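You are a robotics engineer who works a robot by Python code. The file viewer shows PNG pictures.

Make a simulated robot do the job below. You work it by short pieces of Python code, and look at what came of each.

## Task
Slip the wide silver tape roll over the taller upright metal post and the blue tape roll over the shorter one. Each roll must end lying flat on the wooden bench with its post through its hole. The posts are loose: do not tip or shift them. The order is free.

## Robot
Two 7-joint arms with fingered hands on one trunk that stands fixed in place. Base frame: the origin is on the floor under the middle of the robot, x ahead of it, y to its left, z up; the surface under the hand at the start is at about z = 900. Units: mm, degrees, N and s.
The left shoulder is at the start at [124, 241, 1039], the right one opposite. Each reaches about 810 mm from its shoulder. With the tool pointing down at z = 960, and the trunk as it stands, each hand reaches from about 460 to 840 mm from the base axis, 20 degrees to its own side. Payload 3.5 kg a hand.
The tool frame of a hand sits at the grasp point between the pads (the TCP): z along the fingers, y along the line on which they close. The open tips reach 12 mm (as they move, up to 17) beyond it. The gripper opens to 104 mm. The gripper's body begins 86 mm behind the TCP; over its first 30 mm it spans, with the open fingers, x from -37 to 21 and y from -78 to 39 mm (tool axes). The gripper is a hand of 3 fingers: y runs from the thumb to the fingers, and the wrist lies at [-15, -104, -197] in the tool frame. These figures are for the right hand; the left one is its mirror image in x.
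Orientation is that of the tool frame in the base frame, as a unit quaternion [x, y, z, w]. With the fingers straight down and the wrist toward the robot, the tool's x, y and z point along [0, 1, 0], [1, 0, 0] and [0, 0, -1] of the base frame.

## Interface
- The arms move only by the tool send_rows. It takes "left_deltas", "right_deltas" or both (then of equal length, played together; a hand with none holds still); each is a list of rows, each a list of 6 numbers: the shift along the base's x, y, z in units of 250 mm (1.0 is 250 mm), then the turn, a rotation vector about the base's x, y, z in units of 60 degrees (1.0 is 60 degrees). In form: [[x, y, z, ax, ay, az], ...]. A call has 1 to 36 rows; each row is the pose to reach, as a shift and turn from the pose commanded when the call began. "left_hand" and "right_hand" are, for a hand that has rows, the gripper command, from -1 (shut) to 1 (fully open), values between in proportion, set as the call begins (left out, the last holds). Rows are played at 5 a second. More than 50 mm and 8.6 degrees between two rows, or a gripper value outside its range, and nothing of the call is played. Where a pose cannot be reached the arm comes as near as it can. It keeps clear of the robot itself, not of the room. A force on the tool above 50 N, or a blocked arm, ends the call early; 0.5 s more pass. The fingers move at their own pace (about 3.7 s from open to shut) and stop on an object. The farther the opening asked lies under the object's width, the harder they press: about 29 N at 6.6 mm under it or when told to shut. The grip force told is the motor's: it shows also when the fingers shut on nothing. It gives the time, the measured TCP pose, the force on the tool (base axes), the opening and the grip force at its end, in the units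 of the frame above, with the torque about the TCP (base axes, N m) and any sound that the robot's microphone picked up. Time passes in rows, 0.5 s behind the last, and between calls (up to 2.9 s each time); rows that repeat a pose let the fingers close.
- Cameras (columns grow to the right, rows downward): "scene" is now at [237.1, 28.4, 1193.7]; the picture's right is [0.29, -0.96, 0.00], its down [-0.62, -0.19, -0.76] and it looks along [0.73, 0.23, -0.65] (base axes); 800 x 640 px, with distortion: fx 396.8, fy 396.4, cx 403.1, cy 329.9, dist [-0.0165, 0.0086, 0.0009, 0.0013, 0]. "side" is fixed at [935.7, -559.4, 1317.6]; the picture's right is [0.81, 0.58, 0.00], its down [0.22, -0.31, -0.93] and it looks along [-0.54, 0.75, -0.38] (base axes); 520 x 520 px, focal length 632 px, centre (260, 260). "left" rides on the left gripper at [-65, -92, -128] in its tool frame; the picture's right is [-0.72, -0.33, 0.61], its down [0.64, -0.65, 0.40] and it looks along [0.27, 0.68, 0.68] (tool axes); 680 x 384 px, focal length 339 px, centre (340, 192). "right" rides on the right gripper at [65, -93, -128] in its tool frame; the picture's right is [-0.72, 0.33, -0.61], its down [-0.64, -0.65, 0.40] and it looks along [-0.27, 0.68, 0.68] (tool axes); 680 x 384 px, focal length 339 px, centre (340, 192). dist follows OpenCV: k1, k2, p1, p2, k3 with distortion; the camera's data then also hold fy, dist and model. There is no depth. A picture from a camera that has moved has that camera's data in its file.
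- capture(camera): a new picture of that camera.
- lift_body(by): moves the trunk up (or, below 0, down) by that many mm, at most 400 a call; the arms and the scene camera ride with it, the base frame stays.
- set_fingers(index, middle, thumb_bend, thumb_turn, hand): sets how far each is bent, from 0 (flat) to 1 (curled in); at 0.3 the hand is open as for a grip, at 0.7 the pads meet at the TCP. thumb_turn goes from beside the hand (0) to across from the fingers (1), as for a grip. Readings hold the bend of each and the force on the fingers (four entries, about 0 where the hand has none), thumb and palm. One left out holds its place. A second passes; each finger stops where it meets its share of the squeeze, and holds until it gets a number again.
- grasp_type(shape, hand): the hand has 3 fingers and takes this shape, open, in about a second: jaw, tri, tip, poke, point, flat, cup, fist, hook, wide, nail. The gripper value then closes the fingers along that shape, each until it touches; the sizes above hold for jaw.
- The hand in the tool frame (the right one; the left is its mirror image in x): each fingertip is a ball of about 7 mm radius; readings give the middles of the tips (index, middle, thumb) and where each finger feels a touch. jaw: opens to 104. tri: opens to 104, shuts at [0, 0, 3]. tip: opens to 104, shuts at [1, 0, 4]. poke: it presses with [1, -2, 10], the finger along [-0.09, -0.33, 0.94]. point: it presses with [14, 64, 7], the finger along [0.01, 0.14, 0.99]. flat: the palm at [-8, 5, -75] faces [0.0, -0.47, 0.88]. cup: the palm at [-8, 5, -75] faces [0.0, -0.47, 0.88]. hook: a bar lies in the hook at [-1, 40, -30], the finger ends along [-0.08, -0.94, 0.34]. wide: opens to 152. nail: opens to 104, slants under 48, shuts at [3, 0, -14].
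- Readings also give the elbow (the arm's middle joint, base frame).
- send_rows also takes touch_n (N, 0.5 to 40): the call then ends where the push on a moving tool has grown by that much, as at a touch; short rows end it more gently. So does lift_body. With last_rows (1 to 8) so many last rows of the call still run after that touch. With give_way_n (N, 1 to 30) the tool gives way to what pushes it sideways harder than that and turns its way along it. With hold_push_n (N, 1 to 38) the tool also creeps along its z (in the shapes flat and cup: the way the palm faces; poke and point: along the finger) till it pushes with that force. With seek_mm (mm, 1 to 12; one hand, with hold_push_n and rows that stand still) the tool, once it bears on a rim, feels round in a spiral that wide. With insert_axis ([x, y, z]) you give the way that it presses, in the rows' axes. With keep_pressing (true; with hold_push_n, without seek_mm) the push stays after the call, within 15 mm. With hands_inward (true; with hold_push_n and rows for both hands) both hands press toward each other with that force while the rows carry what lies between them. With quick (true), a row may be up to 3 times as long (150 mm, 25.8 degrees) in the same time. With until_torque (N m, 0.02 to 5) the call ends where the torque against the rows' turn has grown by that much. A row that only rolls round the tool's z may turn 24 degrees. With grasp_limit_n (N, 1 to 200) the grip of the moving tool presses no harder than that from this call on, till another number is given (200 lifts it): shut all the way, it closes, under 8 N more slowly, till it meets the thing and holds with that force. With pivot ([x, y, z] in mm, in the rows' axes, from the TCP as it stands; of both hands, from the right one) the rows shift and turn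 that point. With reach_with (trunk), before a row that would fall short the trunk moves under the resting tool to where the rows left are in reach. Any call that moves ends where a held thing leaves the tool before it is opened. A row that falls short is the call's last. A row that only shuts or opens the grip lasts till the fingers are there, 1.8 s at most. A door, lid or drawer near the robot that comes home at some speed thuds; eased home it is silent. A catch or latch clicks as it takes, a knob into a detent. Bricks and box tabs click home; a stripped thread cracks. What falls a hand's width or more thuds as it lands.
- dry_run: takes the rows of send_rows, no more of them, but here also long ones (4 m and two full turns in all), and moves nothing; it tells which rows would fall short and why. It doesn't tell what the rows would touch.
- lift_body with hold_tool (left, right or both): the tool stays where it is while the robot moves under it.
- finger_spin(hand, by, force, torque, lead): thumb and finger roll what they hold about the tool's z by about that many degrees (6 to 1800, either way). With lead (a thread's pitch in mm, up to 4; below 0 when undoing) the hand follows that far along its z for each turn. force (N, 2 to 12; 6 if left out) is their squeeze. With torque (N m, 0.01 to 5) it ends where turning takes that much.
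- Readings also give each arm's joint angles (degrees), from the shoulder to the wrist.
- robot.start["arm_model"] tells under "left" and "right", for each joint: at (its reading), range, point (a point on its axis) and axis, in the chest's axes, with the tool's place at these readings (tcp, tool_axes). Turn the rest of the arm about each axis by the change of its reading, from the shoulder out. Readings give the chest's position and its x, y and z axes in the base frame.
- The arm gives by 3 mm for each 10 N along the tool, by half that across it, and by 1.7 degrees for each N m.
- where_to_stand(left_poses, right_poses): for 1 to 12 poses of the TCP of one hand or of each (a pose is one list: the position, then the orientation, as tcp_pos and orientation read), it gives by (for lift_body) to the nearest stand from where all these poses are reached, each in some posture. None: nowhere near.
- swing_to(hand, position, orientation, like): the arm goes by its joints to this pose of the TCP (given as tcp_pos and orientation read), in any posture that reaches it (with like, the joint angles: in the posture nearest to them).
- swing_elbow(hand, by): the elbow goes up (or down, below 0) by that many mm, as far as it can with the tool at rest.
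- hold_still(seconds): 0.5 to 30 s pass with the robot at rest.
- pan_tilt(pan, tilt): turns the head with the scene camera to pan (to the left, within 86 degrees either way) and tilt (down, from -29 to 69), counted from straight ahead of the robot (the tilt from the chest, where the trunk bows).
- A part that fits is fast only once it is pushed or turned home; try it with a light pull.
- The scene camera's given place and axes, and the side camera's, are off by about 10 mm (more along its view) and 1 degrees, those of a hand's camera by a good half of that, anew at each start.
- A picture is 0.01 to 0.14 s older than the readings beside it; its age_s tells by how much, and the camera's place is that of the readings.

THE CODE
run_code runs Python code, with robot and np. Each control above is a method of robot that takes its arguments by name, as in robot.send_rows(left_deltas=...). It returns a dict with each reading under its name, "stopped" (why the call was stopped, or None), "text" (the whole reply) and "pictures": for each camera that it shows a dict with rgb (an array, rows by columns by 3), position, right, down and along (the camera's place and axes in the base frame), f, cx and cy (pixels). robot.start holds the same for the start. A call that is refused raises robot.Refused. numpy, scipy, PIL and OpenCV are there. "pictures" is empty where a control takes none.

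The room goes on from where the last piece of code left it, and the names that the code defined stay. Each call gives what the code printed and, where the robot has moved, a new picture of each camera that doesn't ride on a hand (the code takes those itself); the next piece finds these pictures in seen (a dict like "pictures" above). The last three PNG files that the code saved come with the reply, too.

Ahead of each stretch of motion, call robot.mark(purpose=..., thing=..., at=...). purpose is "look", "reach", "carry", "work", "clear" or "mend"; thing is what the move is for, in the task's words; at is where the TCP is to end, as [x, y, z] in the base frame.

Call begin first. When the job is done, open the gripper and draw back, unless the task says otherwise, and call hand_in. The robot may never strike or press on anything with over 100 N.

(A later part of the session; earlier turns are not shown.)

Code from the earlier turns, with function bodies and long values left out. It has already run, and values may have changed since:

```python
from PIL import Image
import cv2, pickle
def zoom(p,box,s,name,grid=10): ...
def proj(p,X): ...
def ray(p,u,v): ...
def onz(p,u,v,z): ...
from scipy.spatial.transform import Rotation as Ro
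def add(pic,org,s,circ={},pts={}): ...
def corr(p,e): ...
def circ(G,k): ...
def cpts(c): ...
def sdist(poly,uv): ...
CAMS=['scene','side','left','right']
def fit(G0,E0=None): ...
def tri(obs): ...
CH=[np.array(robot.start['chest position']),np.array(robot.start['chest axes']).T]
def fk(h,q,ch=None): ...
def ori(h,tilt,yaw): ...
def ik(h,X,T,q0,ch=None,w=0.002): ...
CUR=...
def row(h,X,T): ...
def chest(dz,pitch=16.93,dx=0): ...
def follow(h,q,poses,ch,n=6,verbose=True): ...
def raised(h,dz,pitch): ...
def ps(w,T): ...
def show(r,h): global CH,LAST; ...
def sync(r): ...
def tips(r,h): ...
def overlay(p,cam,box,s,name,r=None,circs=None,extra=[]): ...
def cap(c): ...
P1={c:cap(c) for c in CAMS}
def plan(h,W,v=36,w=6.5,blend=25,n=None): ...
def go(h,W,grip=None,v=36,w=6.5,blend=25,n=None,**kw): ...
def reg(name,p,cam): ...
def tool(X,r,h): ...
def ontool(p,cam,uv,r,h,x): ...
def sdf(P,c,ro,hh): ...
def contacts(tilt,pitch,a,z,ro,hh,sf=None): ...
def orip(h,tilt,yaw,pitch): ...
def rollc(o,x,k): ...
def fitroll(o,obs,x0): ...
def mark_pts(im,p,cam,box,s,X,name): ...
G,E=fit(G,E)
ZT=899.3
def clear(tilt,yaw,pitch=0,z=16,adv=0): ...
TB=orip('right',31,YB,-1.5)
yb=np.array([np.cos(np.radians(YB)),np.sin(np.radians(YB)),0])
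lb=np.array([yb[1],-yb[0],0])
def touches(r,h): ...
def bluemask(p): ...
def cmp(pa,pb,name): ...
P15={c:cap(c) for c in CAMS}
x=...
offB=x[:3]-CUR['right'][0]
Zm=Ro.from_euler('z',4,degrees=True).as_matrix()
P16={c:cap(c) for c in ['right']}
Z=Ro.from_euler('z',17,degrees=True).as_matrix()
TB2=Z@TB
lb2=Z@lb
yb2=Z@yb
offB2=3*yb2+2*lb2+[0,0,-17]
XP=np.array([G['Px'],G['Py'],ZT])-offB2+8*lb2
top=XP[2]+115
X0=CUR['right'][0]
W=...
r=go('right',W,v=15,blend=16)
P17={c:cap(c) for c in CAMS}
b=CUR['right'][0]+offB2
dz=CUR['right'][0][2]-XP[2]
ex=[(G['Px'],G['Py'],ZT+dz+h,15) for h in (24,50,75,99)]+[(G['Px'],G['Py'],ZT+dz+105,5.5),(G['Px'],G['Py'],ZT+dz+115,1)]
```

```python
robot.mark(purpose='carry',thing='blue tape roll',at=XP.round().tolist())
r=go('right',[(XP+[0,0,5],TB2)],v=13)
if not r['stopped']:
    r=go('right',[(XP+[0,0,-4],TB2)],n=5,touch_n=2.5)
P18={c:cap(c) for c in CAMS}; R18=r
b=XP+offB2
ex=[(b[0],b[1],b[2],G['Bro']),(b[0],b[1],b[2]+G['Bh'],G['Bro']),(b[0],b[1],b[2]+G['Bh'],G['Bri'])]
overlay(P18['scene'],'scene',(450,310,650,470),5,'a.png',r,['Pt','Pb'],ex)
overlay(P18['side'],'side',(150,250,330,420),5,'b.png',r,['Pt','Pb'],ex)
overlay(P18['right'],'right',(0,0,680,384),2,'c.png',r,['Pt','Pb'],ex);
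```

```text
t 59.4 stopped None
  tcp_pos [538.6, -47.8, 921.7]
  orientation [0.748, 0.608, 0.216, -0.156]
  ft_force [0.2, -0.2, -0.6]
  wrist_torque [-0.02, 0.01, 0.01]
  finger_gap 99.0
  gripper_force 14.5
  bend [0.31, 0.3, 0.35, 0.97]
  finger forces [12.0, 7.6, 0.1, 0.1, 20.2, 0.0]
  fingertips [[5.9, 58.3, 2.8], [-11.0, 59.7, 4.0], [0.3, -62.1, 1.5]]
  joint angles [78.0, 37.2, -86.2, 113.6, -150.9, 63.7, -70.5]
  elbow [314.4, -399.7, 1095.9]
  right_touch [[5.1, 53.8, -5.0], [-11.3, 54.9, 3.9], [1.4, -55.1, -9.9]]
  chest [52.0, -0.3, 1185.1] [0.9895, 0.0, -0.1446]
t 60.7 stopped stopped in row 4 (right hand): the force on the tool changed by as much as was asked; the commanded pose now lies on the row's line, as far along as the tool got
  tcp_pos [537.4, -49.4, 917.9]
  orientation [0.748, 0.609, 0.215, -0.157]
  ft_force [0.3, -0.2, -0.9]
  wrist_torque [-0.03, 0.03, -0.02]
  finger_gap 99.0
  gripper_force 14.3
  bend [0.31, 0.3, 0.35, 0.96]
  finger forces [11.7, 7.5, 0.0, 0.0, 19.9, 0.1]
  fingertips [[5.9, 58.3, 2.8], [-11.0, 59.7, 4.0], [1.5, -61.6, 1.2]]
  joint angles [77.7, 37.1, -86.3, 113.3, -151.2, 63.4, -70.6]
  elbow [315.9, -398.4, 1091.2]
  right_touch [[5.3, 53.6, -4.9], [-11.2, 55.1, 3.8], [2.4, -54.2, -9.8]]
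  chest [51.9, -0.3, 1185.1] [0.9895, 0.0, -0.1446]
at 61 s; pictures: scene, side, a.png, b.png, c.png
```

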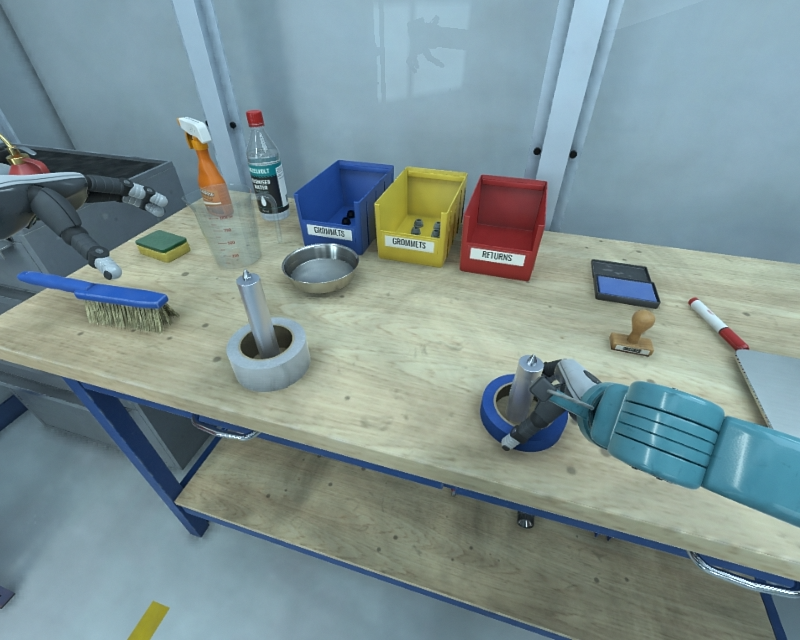

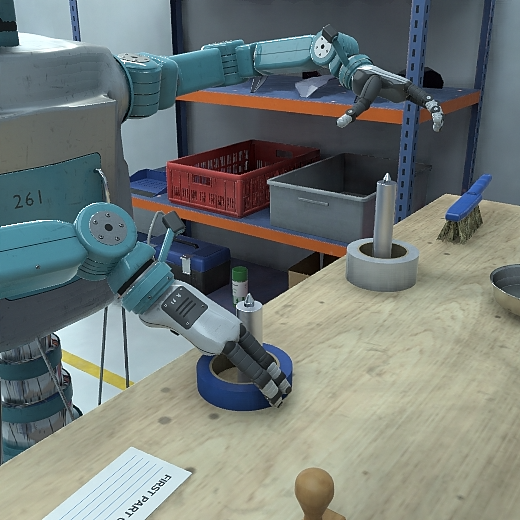

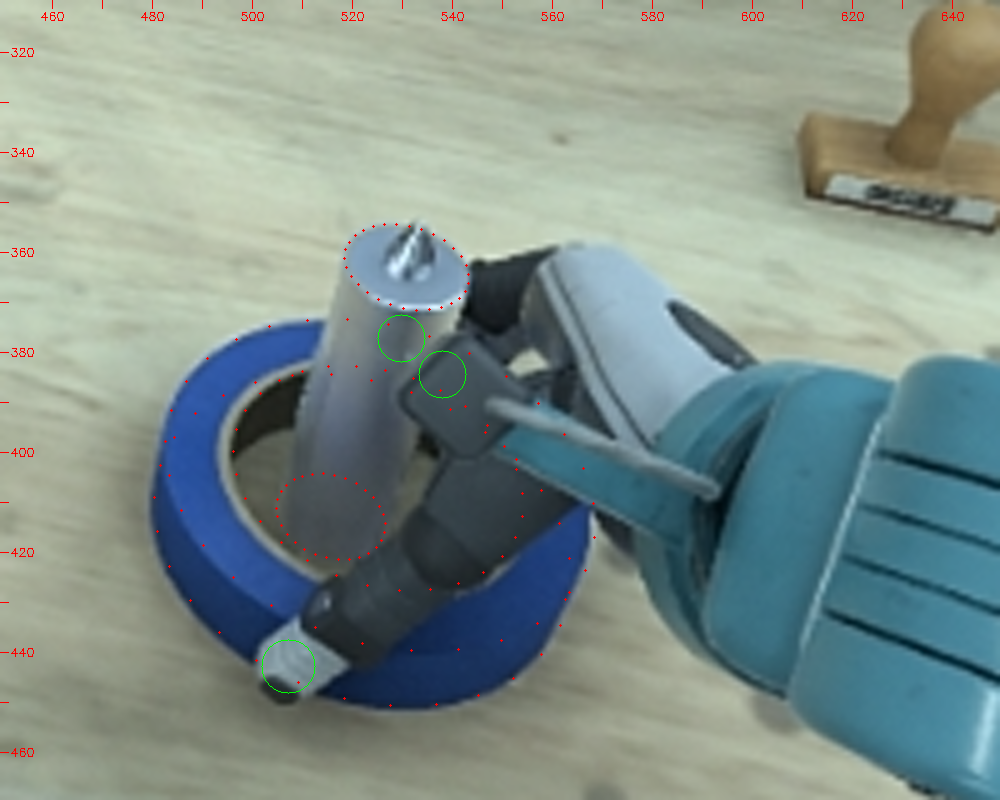

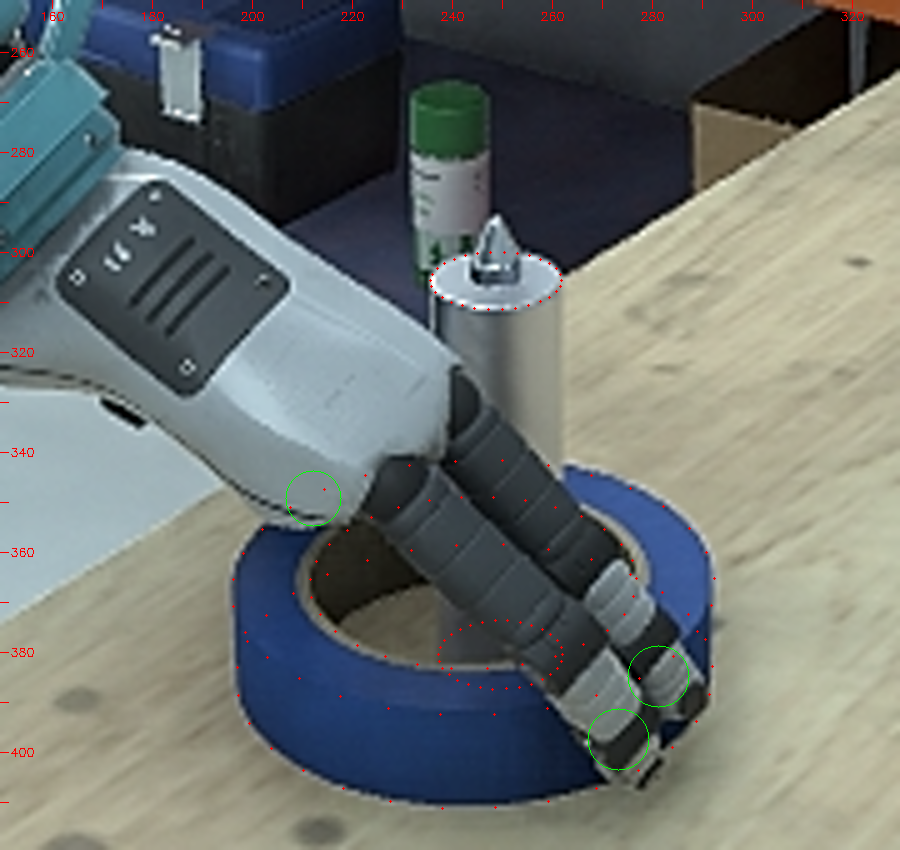

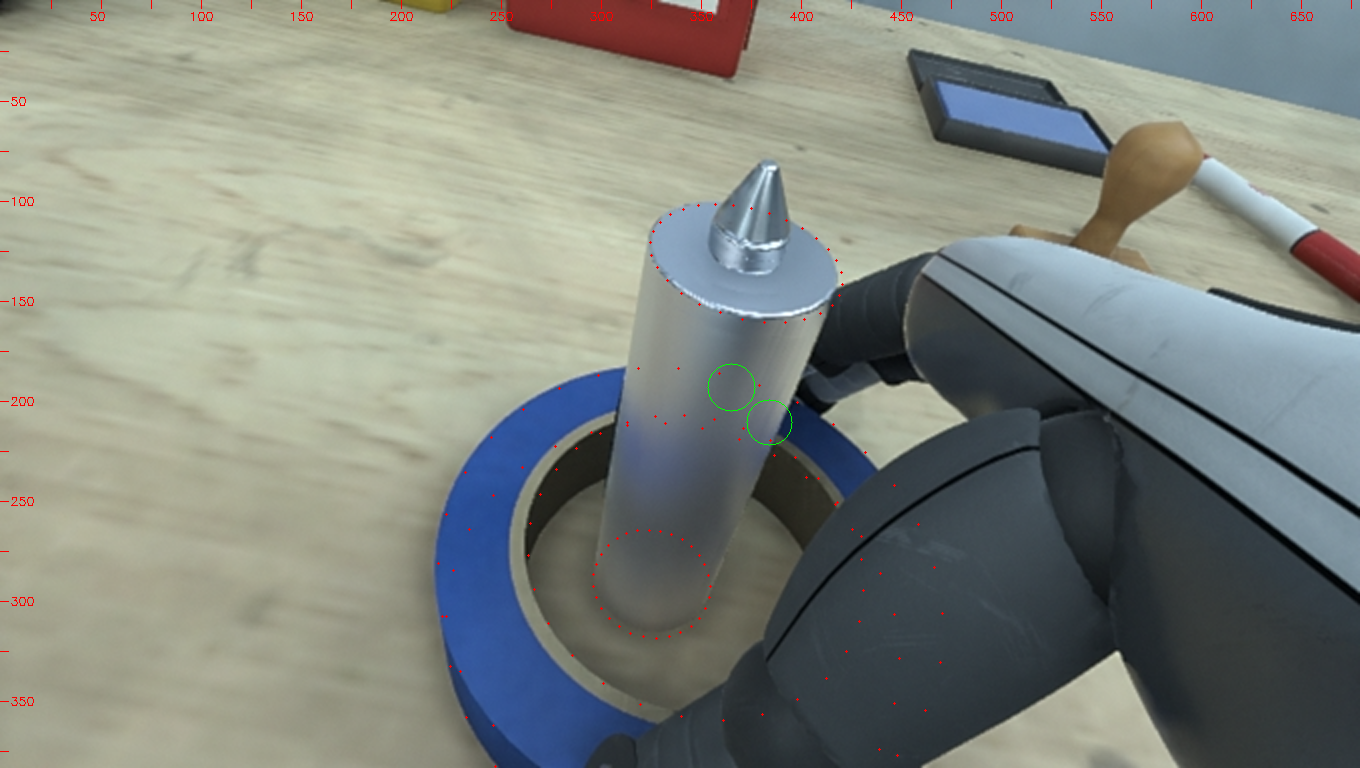

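```python
X0=CUR['right'][0]; XE=X0+lb2*105+[15,0,180]
robot.mark(purpose='clear',thing='blue tape roll',at=XE.round().tolist())
r=robot.send_rows(right_deltas=[[0]*6]*2,right_hand=0.85); show(r,'right')
assert r['right_finger_gap']>128 and max(r['right_finger forces'])<1
r=go('right',[(X0+lb2*20+[0,0,40],TB2),(XE,TB2)],v=30,blend=12)
P19={c:cap(c) for c in CAMS}
a=overlay(P19['scene'],'scene',(200,250,600,470),3,'a.png',None,['Tt','Pt','Pb'])
overlay(P19['side'],'side',(180,160,440,430),3,'b.png',None,['Tt','Pt'])
d=np.abs(cv2.GaussianBlur(P19['scene']['rgb'],(3,3),0).astype(int)-cv2.GaussianBlur(P1['scene']['rgb'],(3,3),0).astype(int))
Image.fromarray(np.clip(d*3,0,255).astype(np.uint8)).save('c.png')
```

```text
t 62.3 stopped None
  tcp_pos [537.4, -49.5, 918.1]
  orientation [0.748, 0.607, 0.216, -0.157]
  ft_force [-0.6, -0.3, 0.4]
  wrist_torque [0.03, -0.03, 0.03]
  finger_gap 141.0
  gripper_force 0.0
  bend [0.18, 0.19, 0.0, 1.0]
  finger forces [0.0, 0.1, 0.1, 0.0, 0.0, 0.0]
  fingertips [[6.2, 78.0, -8.9], [-11.3, 78.0, -8.9], [-0.2, -79.2, -9.4]]
  joint angles [77.6, 37.2, -86.2, 113.4, -151.3, 63.4, -70.5]
  elbow [315.9, -398.4, 1091.2]
  chest [51.9, -0.3, 1185.1] [0.9895, 0.0, -0.1446]
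t 64.8 stopped None
  tcp_pos [530.1, -150.8, 1099.0]
  orientation [0.745, 0.61, 0.218, -0.162]
  ft_force [0.9, -0.7, 0.3]
  wrist_torque [0.0, 0.02, -0.01]
  finger_gap 141.1
  gripper_force 0.0
  bend [0.18, 0.19, 0.0, 1.0]
  finger forces [0.0, 0.0, 0.0, 0.0, 0.0, 0.1]
  fingertips [[6.2, 77.1, -9.1], [-11.3, 78.0, -8.9], [0.1, -78.2, -9.9]]
  joint angles [96.6, 55.9, -72.6, 120.6, -115.8, 68.9, -90.1]
  elbow [263.5, -474.4, 1183.8]
  chest [51.9, -0.4, 1185.1] [0.9895, 0.0, -0.1445]
at 65 s; pictures: scene, side, a.png, b.png, c.png
```

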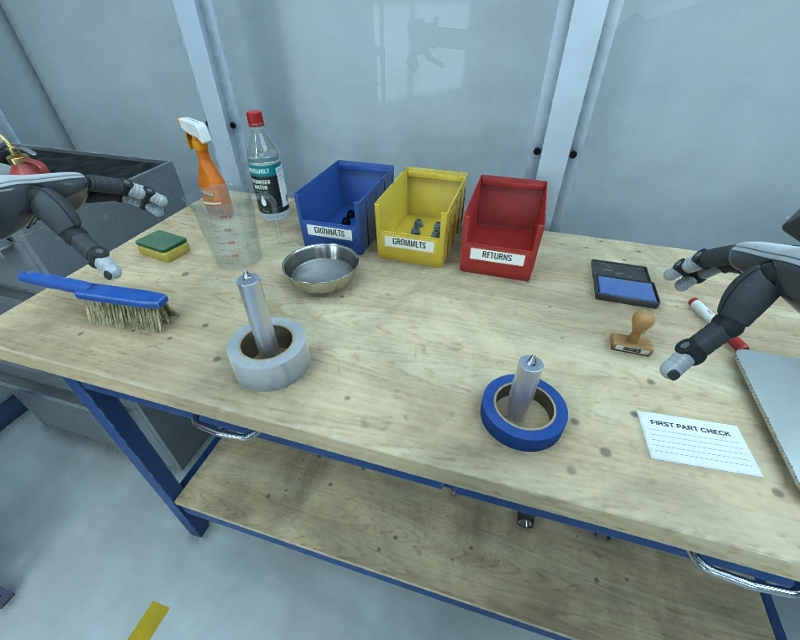

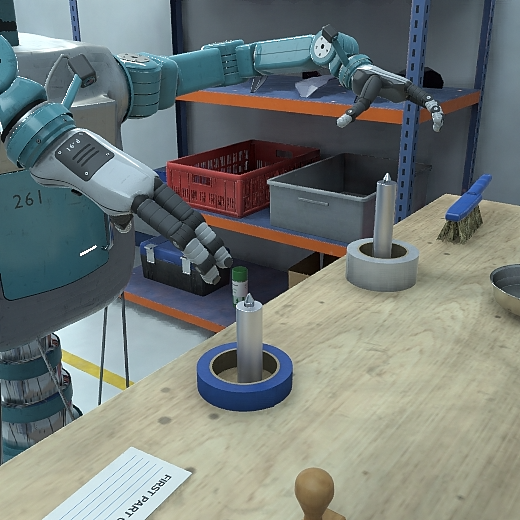

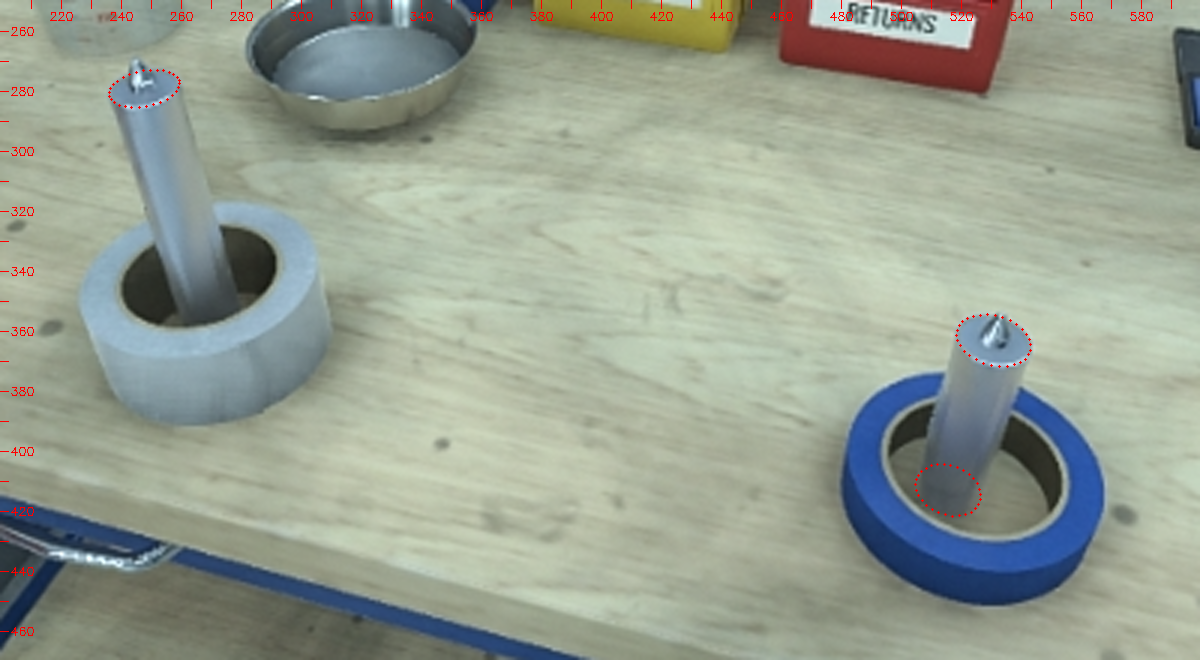

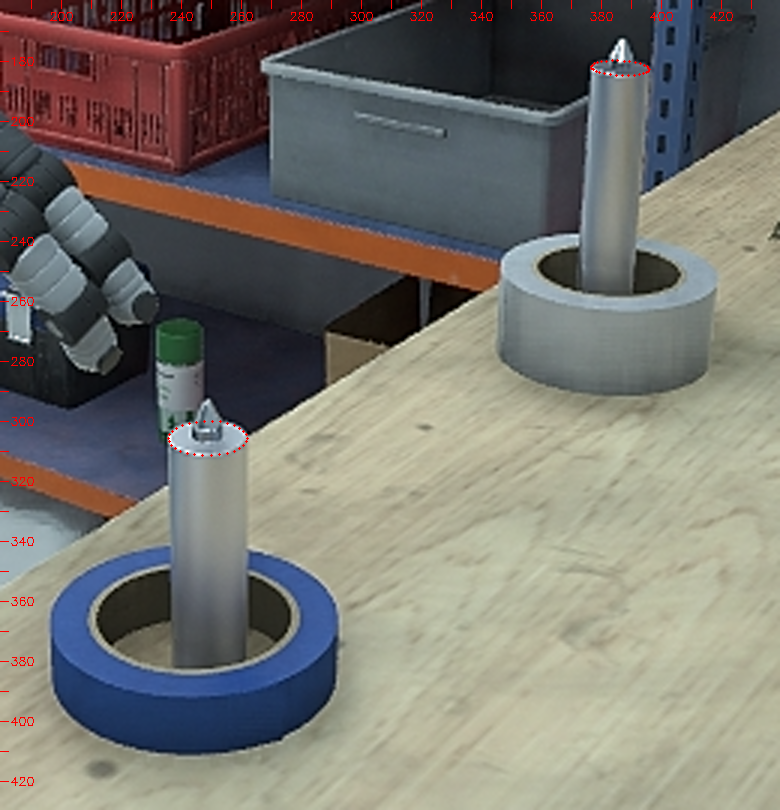

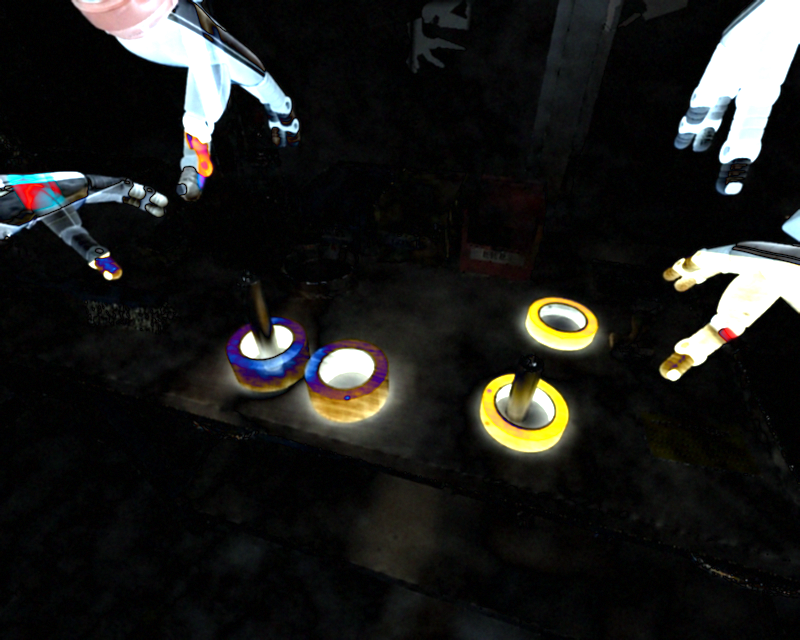

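Request:
hand_in()

```text
Handed in.
```

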